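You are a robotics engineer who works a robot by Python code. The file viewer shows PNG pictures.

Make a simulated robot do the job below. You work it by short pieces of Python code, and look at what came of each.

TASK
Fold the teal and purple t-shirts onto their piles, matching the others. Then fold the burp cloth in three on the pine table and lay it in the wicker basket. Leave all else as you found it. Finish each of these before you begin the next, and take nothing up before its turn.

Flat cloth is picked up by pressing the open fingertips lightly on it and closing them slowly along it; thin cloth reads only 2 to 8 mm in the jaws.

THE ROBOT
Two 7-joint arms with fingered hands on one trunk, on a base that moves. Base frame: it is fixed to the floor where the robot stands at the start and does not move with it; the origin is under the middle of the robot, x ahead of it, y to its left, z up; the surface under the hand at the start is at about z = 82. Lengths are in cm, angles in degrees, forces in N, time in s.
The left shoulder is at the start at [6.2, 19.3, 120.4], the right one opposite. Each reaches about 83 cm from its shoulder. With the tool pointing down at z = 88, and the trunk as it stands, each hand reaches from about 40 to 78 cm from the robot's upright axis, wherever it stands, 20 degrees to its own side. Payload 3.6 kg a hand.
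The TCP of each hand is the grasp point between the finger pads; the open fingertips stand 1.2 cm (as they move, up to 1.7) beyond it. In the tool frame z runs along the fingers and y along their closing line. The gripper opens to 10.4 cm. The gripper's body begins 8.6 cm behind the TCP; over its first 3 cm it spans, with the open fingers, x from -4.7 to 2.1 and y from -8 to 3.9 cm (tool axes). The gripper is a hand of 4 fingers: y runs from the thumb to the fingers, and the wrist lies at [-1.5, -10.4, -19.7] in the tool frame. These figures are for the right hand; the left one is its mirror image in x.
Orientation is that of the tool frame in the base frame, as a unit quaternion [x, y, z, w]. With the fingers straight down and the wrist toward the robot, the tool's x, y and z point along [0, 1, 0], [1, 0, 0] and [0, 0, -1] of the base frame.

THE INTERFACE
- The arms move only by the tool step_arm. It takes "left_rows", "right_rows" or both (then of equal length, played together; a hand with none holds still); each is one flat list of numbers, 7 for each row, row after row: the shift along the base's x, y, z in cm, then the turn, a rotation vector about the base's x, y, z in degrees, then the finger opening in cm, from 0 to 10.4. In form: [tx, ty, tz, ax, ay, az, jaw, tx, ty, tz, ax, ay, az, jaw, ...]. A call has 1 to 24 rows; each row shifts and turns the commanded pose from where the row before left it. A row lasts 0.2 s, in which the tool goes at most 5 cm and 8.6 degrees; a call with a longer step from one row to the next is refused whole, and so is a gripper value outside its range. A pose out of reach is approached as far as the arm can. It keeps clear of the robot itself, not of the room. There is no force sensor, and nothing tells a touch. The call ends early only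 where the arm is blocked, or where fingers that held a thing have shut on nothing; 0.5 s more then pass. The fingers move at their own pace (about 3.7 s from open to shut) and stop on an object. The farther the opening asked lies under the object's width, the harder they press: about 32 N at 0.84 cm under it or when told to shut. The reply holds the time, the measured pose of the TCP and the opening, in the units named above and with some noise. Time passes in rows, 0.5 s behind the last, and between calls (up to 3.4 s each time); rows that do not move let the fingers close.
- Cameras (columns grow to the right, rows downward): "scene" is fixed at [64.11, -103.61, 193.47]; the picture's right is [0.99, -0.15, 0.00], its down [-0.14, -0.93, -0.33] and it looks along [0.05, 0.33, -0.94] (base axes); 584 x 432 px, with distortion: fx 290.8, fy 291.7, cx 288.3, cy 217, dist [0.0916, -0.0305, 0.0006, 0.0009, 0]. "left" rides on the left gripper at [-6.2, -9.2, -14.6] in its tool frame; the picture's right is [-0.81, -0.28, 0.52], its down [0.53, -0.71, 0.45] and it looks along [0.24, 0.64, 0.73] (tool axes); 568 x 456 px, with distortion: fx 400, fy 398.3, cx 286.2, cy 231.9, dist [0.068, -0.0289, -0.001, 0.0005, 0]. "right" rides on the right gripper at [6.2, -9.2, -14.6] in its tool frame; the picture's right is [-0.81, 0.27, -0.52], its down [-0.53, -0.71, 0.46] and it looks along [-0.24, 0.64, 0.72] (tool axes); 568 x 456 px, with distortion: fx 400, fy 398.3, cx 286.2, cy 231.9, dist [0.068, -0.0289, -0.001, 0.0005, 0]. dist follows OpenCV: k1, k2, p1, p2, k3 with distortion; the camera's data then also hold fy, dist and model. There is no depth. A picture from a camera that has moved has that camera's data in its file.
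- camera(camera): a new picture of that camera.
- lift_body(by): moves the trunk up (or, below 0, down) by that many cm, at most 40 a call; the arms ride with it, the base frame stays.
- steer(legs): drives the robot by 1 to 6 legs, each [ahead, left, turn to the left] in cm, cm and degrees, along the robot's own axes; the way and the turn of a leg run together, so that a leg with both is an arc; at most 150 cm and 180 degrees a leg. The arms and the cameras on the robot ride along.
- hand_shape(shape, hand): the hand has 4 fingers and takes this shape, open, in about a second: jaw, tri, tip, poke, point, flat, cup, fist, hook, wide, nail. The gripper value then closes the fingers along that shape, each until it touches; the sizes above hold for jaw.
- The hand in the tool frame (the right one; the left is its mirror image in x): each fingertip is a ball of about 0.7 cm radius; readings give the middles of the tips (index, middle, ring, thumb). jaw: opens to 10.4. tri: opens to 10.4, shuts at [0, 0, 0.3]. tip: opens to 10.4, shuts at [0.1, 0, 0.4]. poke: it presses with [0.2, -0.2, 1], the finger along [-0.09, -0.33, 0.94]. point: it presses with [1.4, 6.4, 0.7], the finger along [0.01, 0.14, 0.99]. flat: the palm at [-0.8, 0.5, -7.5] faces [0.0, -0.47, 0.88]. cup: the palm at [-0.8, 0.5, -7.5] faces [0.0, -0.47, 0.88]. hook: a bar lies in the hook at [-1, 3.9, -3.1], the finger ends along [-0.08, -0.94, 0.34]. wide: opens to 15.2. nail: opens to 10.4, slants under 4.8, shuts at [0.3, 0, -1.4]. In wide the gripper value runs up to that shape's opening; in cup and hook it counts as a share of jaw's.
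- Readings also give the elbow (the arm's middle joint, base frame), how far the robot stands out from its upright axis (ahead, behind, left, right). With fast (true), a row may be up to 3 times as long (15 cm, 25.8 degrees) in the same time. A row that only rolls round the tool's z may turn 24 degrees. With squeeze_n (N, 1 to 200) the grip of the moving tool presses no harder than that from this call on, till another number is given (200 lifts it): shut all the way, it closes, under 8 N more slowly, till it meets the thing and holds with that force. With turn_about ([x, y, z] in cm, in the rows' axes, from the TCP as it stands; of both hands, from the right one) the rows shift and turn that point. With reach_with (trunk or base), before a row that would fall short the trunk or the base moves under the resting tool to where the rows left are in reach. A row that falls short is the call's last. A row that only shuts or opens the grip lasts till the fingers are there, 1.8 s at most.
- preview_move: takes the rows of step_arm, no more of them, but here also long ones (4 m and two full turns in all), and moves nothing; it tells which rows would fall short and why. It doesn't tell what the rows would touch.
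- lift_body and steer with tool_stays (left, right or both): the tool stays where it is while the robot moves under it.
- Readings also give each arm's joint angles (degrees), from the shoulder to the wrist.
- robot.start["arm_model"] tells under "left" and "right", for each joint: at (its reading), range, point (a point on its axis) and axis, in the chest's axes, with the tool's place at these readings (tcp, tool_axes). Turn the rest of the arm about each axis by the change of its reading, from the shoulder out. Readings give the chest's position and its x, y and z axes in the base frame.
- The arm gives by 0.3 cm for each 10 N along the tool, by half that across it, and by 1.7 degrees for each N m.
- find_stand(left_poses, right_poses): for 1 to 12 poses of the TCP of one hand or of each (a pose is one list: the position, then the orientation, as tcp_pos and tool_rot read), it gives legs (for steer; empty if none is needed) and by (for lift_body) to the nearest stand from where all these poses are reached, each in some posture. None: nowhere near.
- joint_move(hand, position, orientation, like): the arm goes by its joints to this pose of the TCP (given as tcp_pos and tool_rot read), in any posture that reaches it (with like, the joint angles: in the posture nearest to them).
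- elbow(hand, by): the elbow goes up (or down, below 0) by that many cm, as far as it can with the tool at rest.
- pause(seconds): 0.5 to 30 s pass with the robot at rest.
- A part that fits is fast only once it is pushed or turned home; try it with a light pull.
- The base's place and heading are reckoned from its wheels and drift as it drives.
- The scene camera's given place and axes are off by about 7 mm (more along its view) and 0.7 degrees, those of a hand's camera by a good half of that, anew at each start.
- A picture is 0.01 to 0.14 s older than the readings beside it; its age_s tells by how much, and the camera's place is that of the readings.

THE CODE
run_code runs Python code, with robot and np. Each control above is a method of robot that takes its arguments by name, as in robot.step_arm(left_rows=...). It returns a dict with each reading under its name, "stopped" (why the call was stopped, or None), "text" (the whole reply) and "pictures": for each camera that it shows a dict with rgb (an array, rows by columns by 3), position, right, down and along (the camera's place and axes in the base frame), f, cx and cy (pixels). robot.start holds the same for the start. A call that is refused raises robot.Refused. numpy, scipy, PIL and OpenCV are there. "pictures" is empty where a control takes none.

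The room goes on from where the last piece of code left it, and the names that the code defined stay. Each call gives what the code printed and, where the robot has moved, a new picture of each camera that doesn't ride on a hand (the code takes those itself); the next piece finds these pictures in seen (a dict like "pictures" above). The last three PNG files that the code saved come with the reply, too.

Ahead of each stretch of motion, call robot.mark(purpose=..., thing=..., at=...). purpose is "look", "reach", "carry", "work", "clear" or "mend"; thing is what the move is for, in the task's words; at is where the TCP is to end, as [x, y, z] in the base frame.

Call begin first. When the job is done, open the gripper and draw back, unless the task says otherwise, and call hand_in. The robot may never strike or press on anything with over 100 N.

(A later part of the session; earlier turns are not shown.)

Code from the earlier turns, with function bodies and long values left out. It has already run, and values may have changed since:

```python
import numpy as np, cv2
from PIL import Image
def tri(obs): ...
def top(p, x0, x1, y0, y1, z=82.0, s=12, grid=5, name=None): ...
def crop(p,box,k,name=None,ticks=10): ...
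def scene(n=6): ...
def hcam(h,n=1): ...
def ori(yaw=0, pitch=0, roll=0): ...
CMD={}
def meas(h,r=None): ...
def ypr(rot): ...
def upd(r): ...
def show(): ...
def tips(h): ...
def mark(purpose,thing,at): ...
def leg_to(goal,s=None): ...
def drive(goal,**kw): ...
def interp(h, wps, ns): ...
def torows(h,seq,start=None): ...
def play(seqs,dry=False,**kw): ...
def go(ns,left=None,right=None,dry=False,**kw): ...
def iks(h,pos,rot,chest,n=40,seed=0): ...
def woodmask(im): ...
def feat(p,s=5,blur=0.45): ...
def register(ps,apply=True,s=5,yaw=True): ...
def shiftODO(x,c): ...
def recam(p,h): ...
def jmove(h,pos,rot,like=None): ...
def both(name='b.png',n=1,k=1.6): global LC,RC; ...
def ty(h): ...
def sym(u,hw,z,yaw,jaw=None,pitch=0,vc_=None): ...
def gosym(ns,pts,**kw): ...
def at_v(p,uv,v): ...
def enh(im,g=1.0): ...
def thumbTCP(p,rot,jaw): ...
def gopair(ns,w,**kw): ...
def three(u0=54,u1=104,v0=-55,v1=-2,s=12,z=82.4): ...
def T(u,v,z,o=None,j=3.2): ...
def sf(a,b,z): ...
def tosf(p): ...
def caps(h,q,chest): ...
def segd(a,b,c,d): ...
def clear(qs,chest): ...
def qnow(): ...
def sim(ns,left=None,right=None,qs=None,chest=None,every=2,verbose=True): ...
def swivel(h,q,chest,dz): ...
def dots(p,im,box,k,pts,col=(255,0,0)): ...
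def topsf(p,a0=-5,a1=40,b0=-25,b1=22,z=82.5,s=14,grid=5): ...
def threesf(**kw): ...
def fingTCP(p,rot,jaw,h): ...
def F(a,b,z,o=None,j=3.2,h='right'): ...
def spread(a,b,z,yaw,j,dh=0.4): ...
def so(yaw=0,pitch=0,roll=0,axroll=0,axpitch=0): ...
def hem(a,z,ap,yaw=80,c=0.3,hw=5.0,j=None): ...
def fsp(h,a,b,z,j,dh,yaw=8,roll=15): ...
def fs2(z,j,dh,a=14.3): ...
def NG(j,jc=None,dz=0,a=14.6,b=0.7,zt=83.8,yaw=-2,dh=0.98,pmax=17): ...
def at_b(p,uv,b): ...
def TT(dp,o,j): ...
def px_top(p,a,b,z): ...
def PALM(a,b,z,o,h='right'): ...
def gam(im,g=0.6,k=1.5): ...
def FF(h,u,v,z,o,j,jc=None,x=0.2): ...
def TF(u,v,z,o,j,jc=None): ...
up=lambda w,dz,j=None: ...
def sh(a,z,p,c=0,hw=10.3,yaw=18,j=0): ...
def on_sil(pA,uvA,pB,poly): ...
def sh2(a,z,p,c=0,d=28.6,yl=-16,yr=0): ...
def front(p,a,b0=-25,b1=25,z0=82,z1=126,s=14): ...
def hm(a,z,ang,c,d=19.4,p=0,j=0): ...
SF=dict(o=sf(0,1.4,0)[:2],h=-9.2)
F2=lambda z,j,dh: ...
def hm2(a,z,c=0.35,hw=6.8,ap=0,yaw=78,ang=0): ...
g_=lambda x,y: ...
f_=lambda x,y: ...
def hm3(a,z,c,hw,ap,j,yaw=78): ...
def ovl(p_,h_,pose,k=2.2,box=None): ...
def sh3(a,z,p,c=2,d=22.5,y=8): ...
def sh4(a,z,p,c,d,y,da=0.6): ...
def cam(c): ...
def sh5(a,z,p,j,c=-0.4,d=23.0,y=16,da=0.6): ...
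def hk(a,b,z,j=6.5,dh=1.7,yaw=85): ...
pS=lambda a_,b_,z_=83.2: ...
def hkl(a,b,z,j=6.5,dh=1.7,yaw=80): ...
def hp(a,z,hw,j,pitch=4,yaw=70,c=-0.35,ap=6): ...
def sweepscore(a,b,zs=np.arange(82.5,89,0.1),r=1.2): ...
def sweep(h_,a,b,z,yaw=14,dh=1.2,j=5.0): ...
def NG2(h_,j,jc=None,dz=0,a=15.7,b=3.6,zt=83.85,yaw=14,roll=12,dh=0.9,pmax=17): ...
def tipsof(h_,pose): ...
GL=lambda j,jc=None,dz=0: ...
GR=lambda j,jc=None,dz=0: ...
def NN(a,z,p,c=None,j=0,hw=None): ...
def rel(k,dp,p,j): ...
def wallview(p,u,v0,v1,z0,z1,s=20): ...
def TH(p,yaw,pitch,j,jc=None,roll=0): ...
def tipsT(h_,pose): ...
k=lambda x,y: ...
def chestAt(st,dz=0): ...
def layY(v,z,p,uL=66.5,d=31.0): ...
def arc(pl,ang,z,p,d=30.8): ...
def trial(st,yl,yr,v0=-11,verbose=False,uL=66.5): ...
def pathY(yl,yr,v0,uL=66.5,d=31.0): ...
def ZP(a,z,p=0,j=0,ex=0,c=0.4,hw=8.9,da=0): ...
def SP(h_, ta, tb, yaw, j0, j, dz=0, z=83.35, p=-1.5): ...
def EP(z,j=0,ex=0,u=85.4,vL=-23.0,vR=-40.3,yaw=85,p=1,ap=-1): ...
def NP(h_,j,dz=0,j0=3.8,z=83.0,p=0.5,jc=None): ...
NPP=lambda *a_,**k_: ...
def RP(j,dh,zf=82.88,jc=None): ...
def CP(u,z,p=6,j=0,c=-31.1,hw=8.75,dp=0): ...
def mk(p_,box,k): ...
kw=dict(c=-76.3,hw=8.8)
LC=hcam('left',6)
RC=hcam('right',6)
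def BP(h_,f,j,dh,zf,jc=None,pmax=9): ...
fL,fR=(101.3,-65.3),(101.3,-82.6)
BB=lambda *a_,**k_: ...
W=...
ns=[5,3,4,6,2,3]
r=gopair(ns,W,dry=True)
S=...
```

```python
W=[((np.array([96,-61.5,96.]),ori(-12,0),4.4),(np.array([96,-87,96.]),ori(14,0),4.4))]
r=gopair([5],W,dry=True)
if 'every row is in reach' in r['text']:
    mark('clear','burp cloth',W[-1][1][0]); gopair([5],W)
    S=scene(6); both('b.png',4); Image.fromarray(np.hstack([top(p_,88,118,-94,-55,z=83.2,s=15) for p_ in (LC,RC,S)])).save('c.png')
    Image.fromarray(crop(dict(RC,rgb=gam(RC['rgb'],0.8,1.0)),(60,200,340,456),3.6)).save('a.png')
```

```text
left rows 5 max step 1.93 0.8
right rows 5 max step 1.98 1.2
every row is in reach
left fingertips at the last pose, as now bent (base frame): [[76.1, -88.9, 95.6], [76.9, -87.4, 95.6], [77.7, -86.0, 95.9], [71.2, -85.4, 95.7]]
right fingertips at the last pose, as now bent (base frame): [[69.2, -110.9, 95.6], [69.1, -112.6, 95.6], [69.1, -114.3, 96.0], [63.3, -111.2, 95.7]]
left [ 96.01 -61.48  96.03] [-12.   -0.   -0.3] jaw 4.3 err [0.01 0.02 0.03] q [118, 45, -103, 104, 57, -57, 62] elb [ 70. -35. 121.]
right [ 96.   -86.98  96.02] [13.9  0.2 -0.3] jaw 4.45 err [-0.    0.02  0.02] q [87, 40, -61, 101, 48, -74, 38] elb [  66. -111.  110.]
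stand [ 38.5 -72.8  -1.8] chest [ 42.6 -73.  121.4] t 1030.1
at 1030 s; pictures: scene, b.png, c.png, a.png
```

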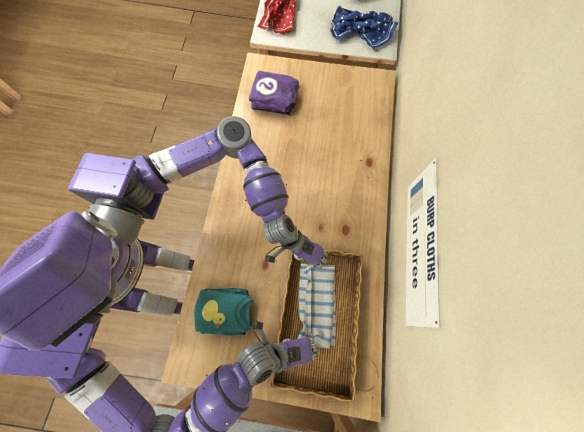

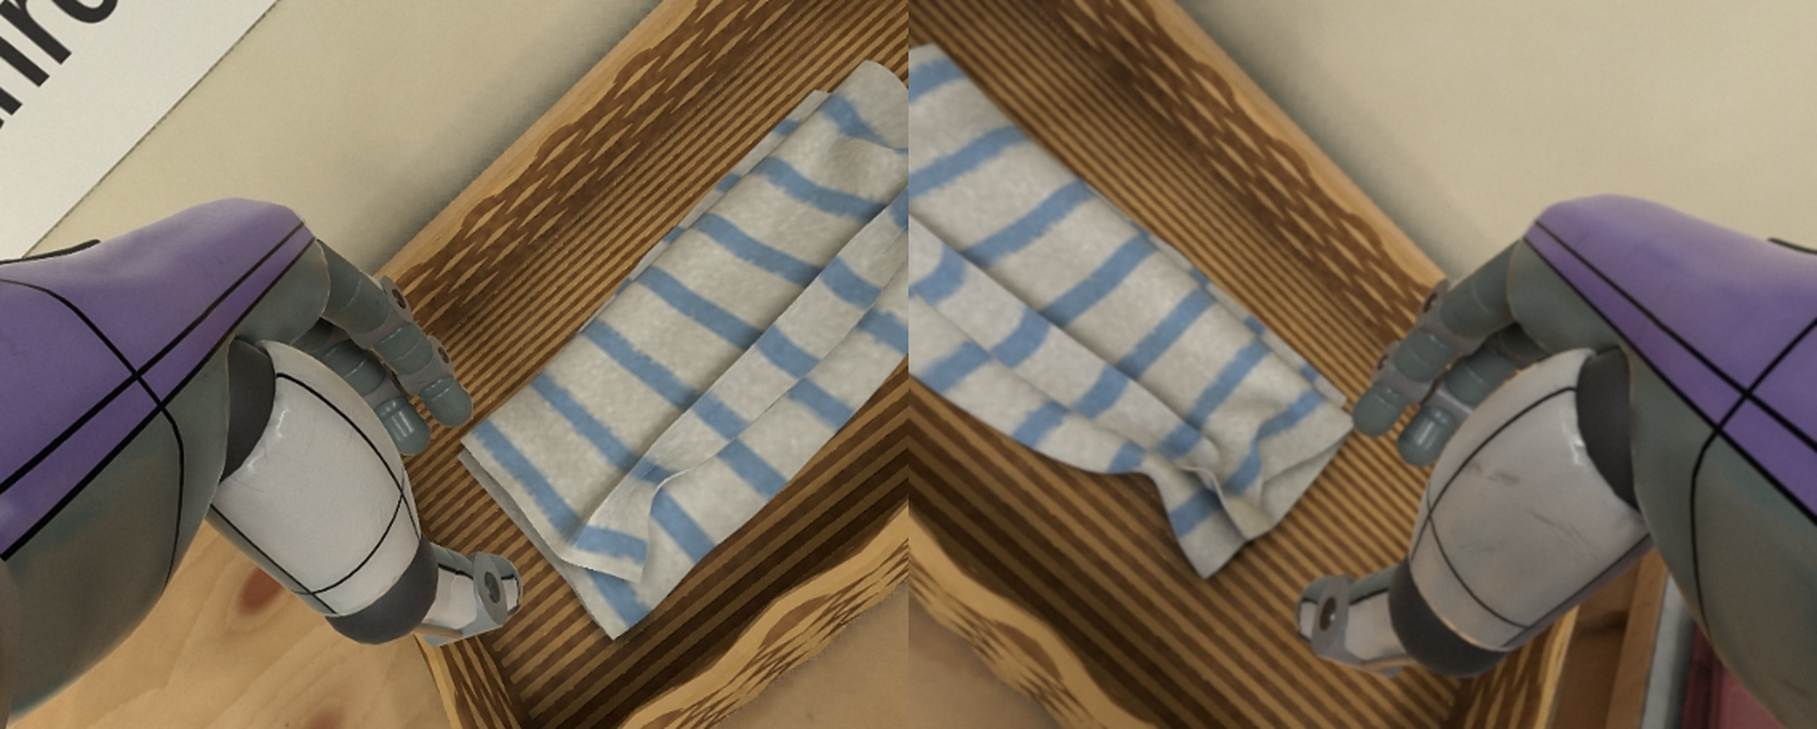

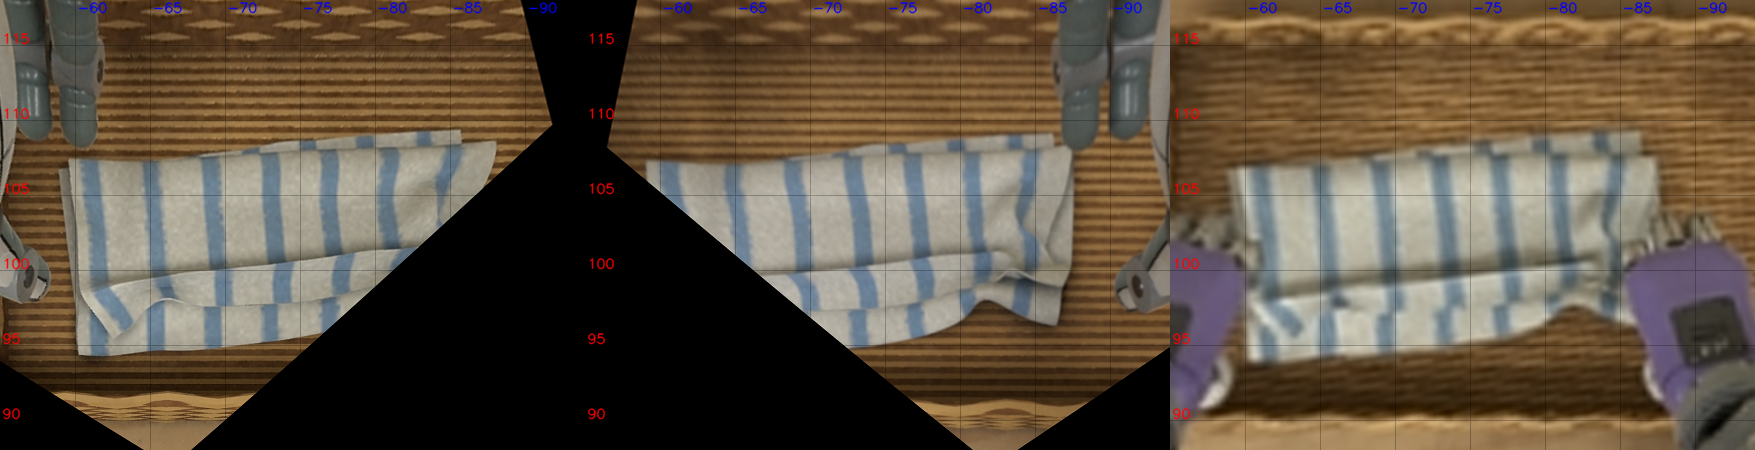

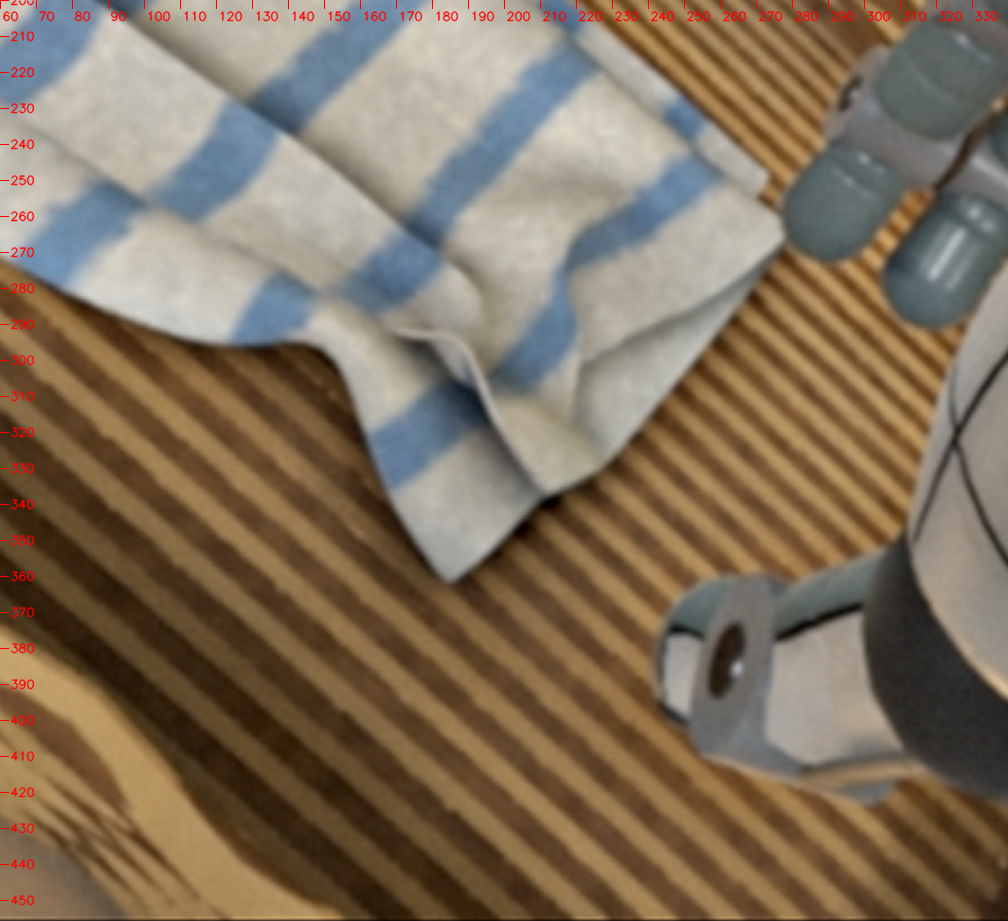

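```python
LC=hcam('left',8); RC=hcam('right',8)
for u_ in (96.5,98,99,100,101,103,105,106.5): print(u_,[(v_,)+tuple(float(x) for x in sweepscore(u_,v_,zs=np.arange(82.3,86.5,0.1),r=0.9)) for v_ in (-69.5,-73.3,-77,-81,-84)])
S=scene(10); Image.fromarray(crop(S,(270,245,370,400),6)).save('c.png')
Image.fromarray(np.hstack([top(S,52,90,-98,-62,z=88.5,s=18),top(S,52,90,-4,32,z=88.5,s=18)])).save('a.png')
```

```text
96.5 [(-69.5, 82.8, 0.48), (-73.3, 82.9, 0.94), (-77, 86.4, 0.73), (-81, 82.3, 0.0), (-84, 82.3, 0.0)]
98 [(-69.5, 82.9, 0.56), (-73.3, 82.9, 0.72), (-77, 83.1, 0.68), (-81, 82.3, 0.0), (-84, 82.3, 0.0)]
99 [(-69.5, 83.8, 0.68), (-73.3, 83.2, 0.85), (-77, 83.3, 0.96), (-81, 84.3, 0.65), (-84, 82.3, 0.0)]
100 [(-69.5, 83.3, 0.5), (-73.3, 83.2, 0.66), (-77, 83.6, 0.73), (-81, 83.4, 0.82), (-84, 82.3, 0.0)]
101 [(-69.5, 83.0, 0.96), (-73.3, 83.0, 0.62), (-77, 82.6, 0.74), (-81, 82.7, 0.54), (-84, 84.2, 0.29)]
103 [(-69.5, 83.0, 0.97), (-73.3, 82.9, 0.98), (-77, 82.8, 0.97), (-81, 83.0, 0.91), (-84, 82.3, 0.51)]
105 [(-69.5, 83.2, 0.95), (-73.3, 83.1, 0.92), (-77, 82.9, 0.94), (-81, 82.9, 0.96), (-84, 83.4, 0.61)]
106.5 [(-69.5, 83.5, 0.96), (-73.3, 83.5, 0.98), (-77, 83.4, 0.96), (-81, 83.5, 0.96), (-84, 83.5, 0.9)]
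at 1030 s; pictures: c.png, a.png
```

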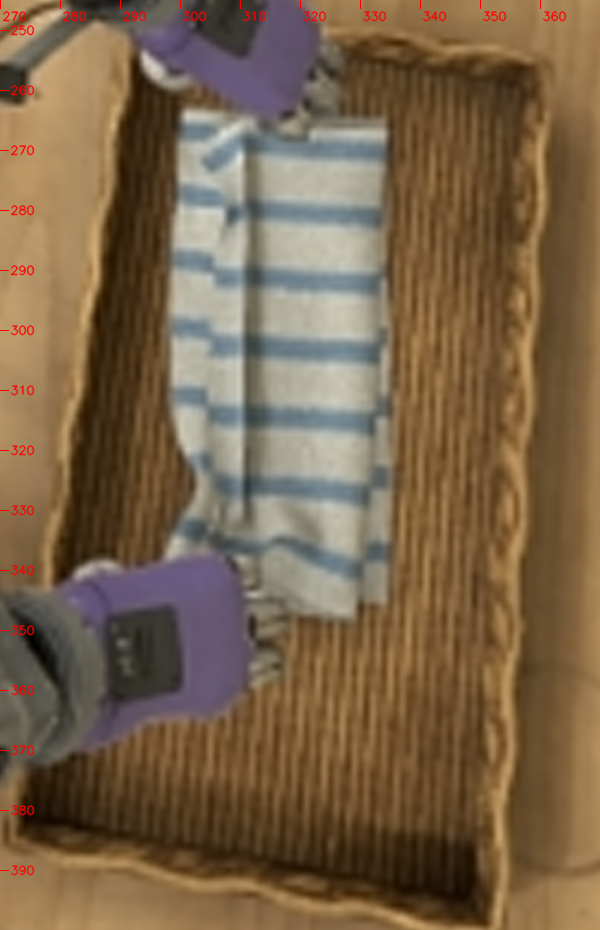

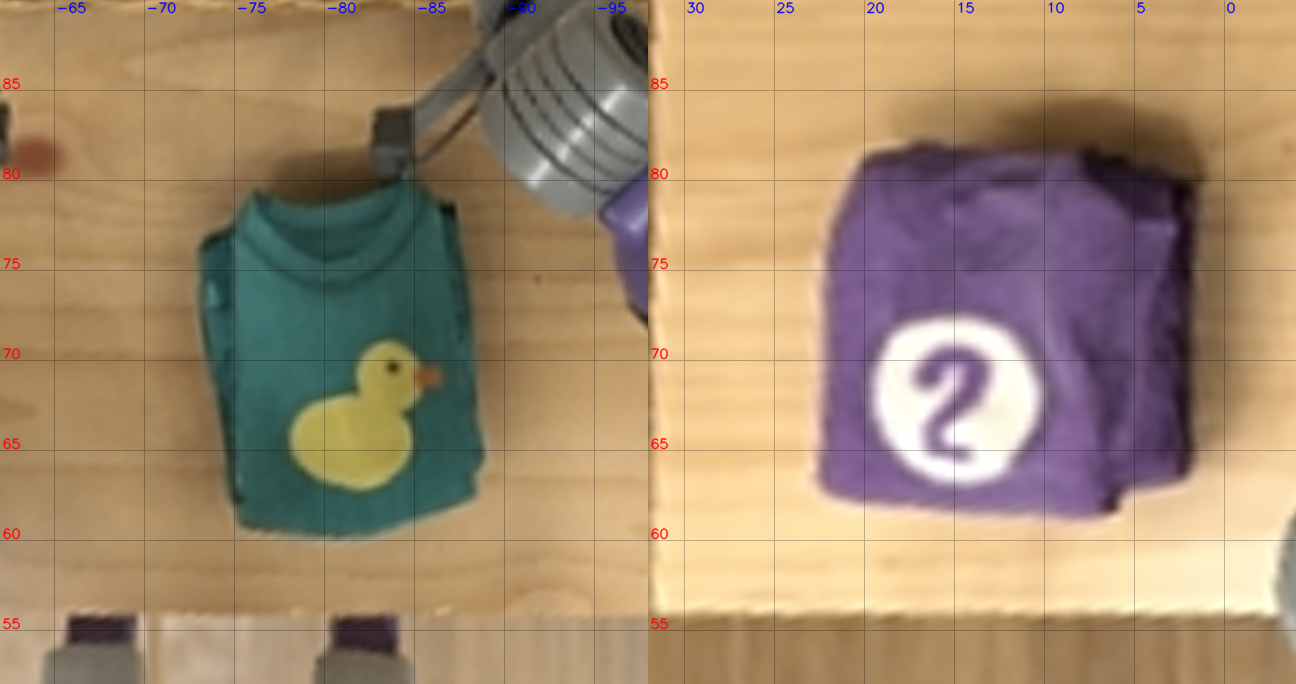

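```python
W=[((np.array([87,-54,110.]),ori(-12,4),6.0),(np.array([85,-97,110.]),ori(12,4),6.0))]
sim([8],left=[W[0][0]],right=[W[0][1]],every=4); r=gopair([8],W,dry=True)
if 'every row is in reach' in r['text']:
    mark('clear','burp cloth',W[-1][1][0]); gopair([8],W)
S=scene(8); both('b.png',4)
Image.fromarray(S['rgb']).resize((1168,864),Image.LANCZOS).save('s.png')
Image.fromarray(top(S,86,120,-104,-50,z=83,s=20)).save('c.png')
```

```text
3:22.2 cam-cam e0.0 low108upper | 7:27.5 upper-upper e0.0 low112upper
{'left': [134, 68, -95, 127, 72, -70, 53], 'right': [93, 68, -46, 127, 70, -82, 39]}
left rows 8 max step 2.28 0.5
right rows 8 max step 2.55 0.6
every row is in reach
left fingertips at the last pose, as now bent (base frame): [[69.7, -79.0, 109.8], [70.5, -77.5, 109.8], [71.3, -76.1, 110.1], [64.8, -75.6, 109.5]]
right fingertips at the last pose, as now bent (base frame): [[55.7, -117.3, 109.8], [55.6, -119.0, 109.8], [55.5, -120.7, 110.3], [49.8, -117.3, 109.5]]
left [ 86.96 -53.93 110.06] [-11.9   4.2  -0.2] jaw 5.77 err [-0.04  0.07  0.06] q [136, 68, -97, 127, 72, -69, 54] elb [ 59. -26. 126.]
right [ 84.92 -97.   110.03] [12.2  4.  -0.2] jaw 5.92 err [-0.08 -0.    0.03] q [92, 68, -46, 127, 70, -82, 39] elb [  56. -121.  117.]
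stand [ 38.5 -72.8  -1.8] chest [ 42.6 -73.  121.4] t 1032.1
at 1032 s; pictures: scene, b.png, s.png, c.png
```

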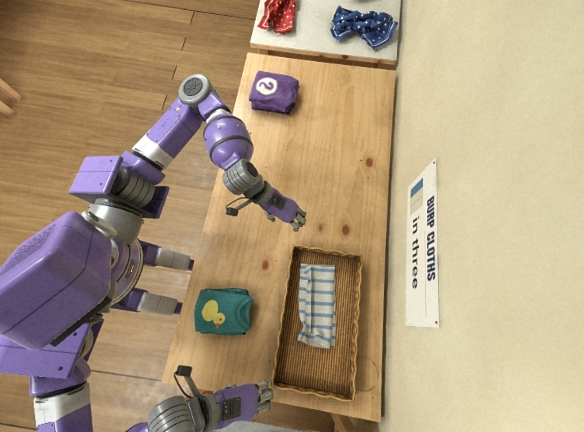

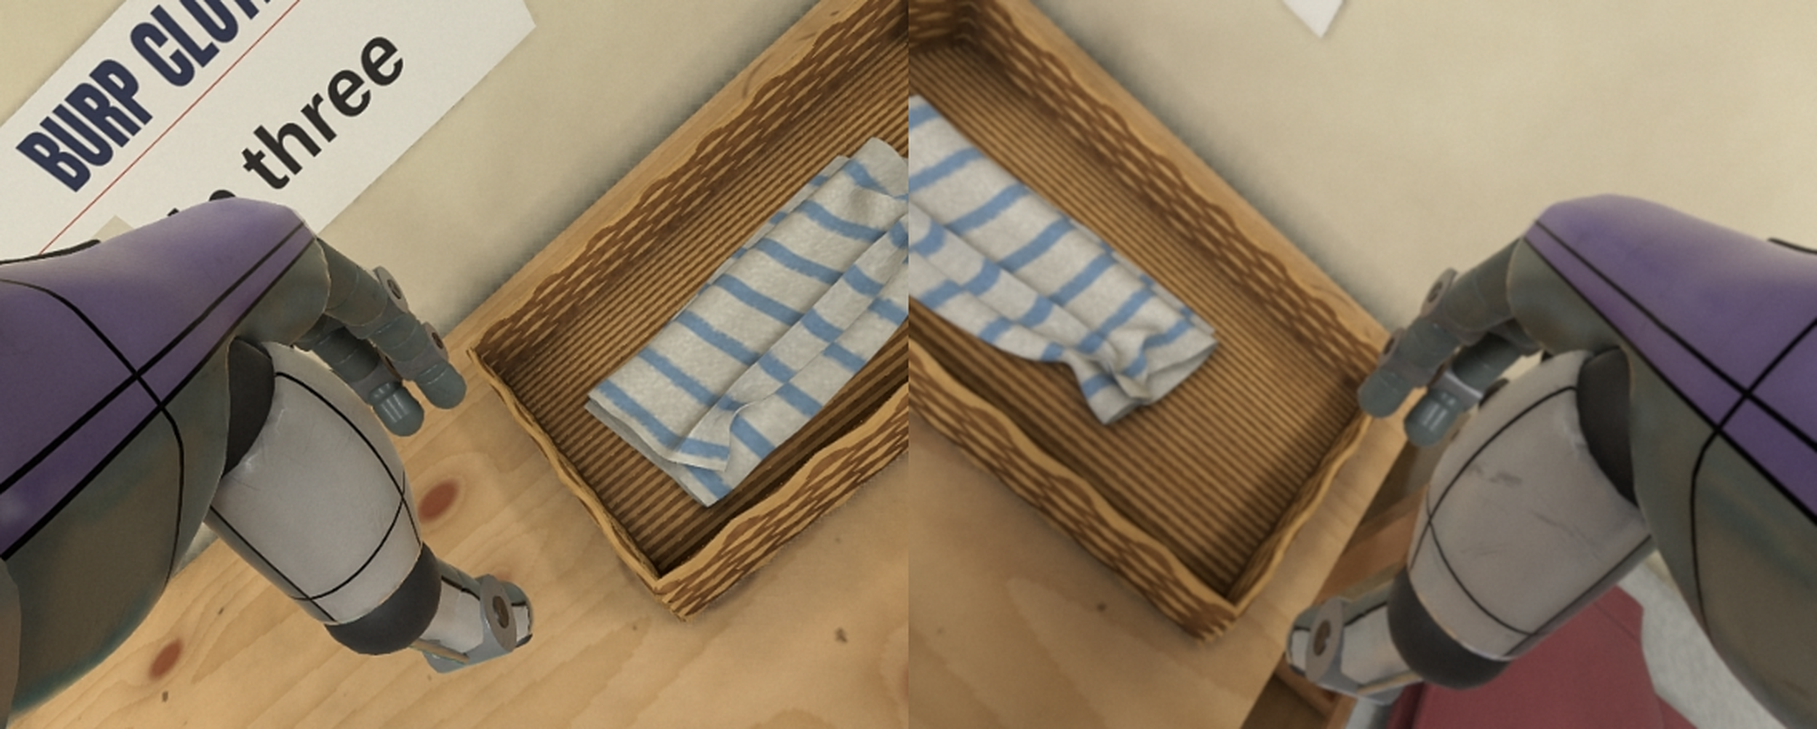

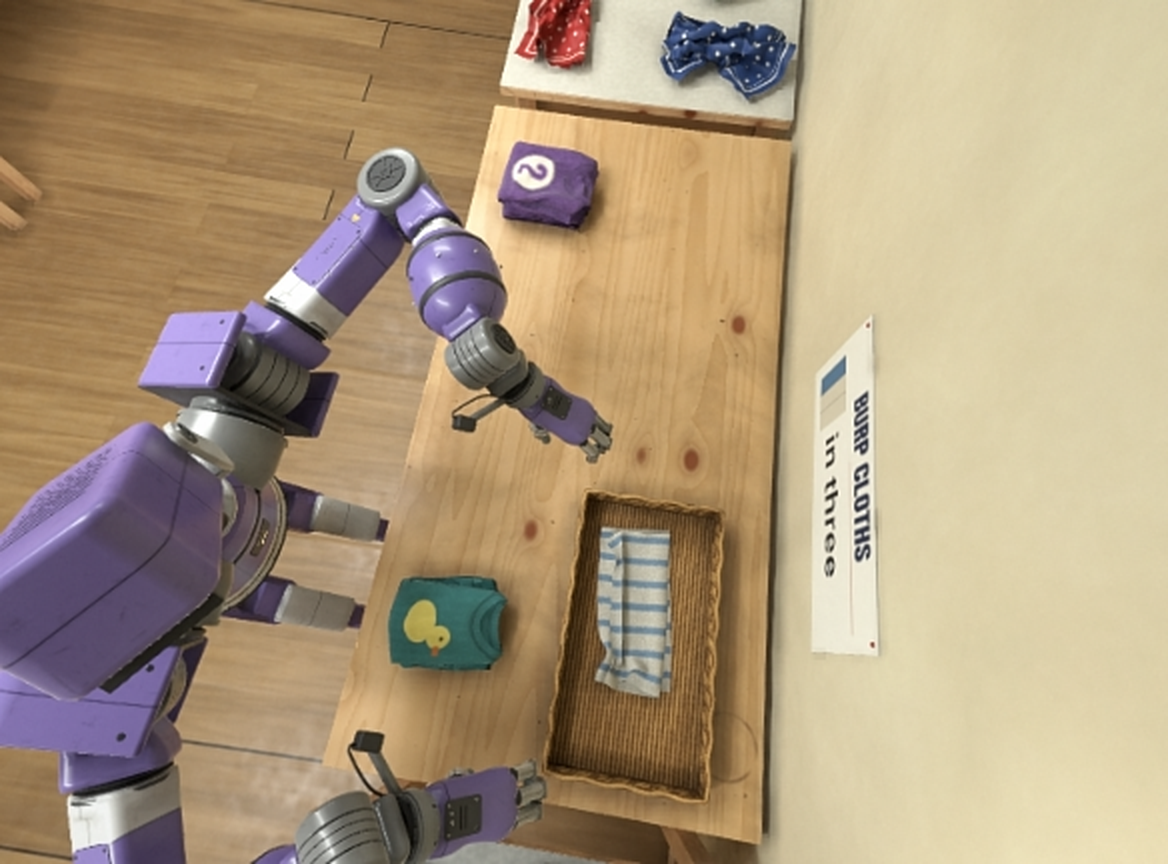

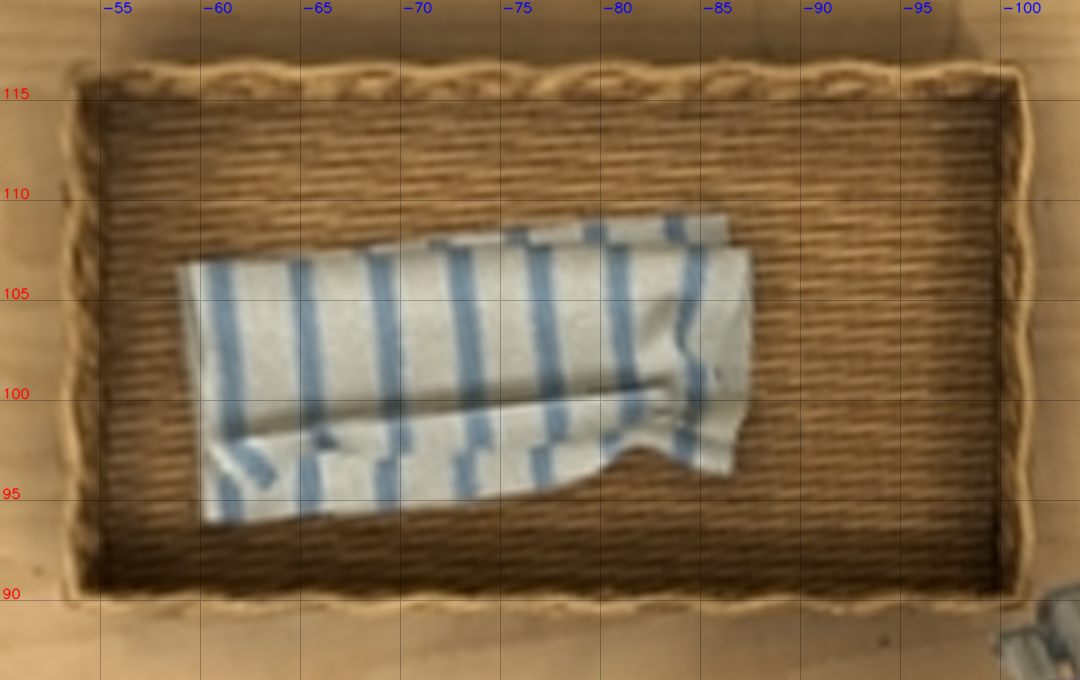

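Request:
hand_in()

```text
Handed in.
```

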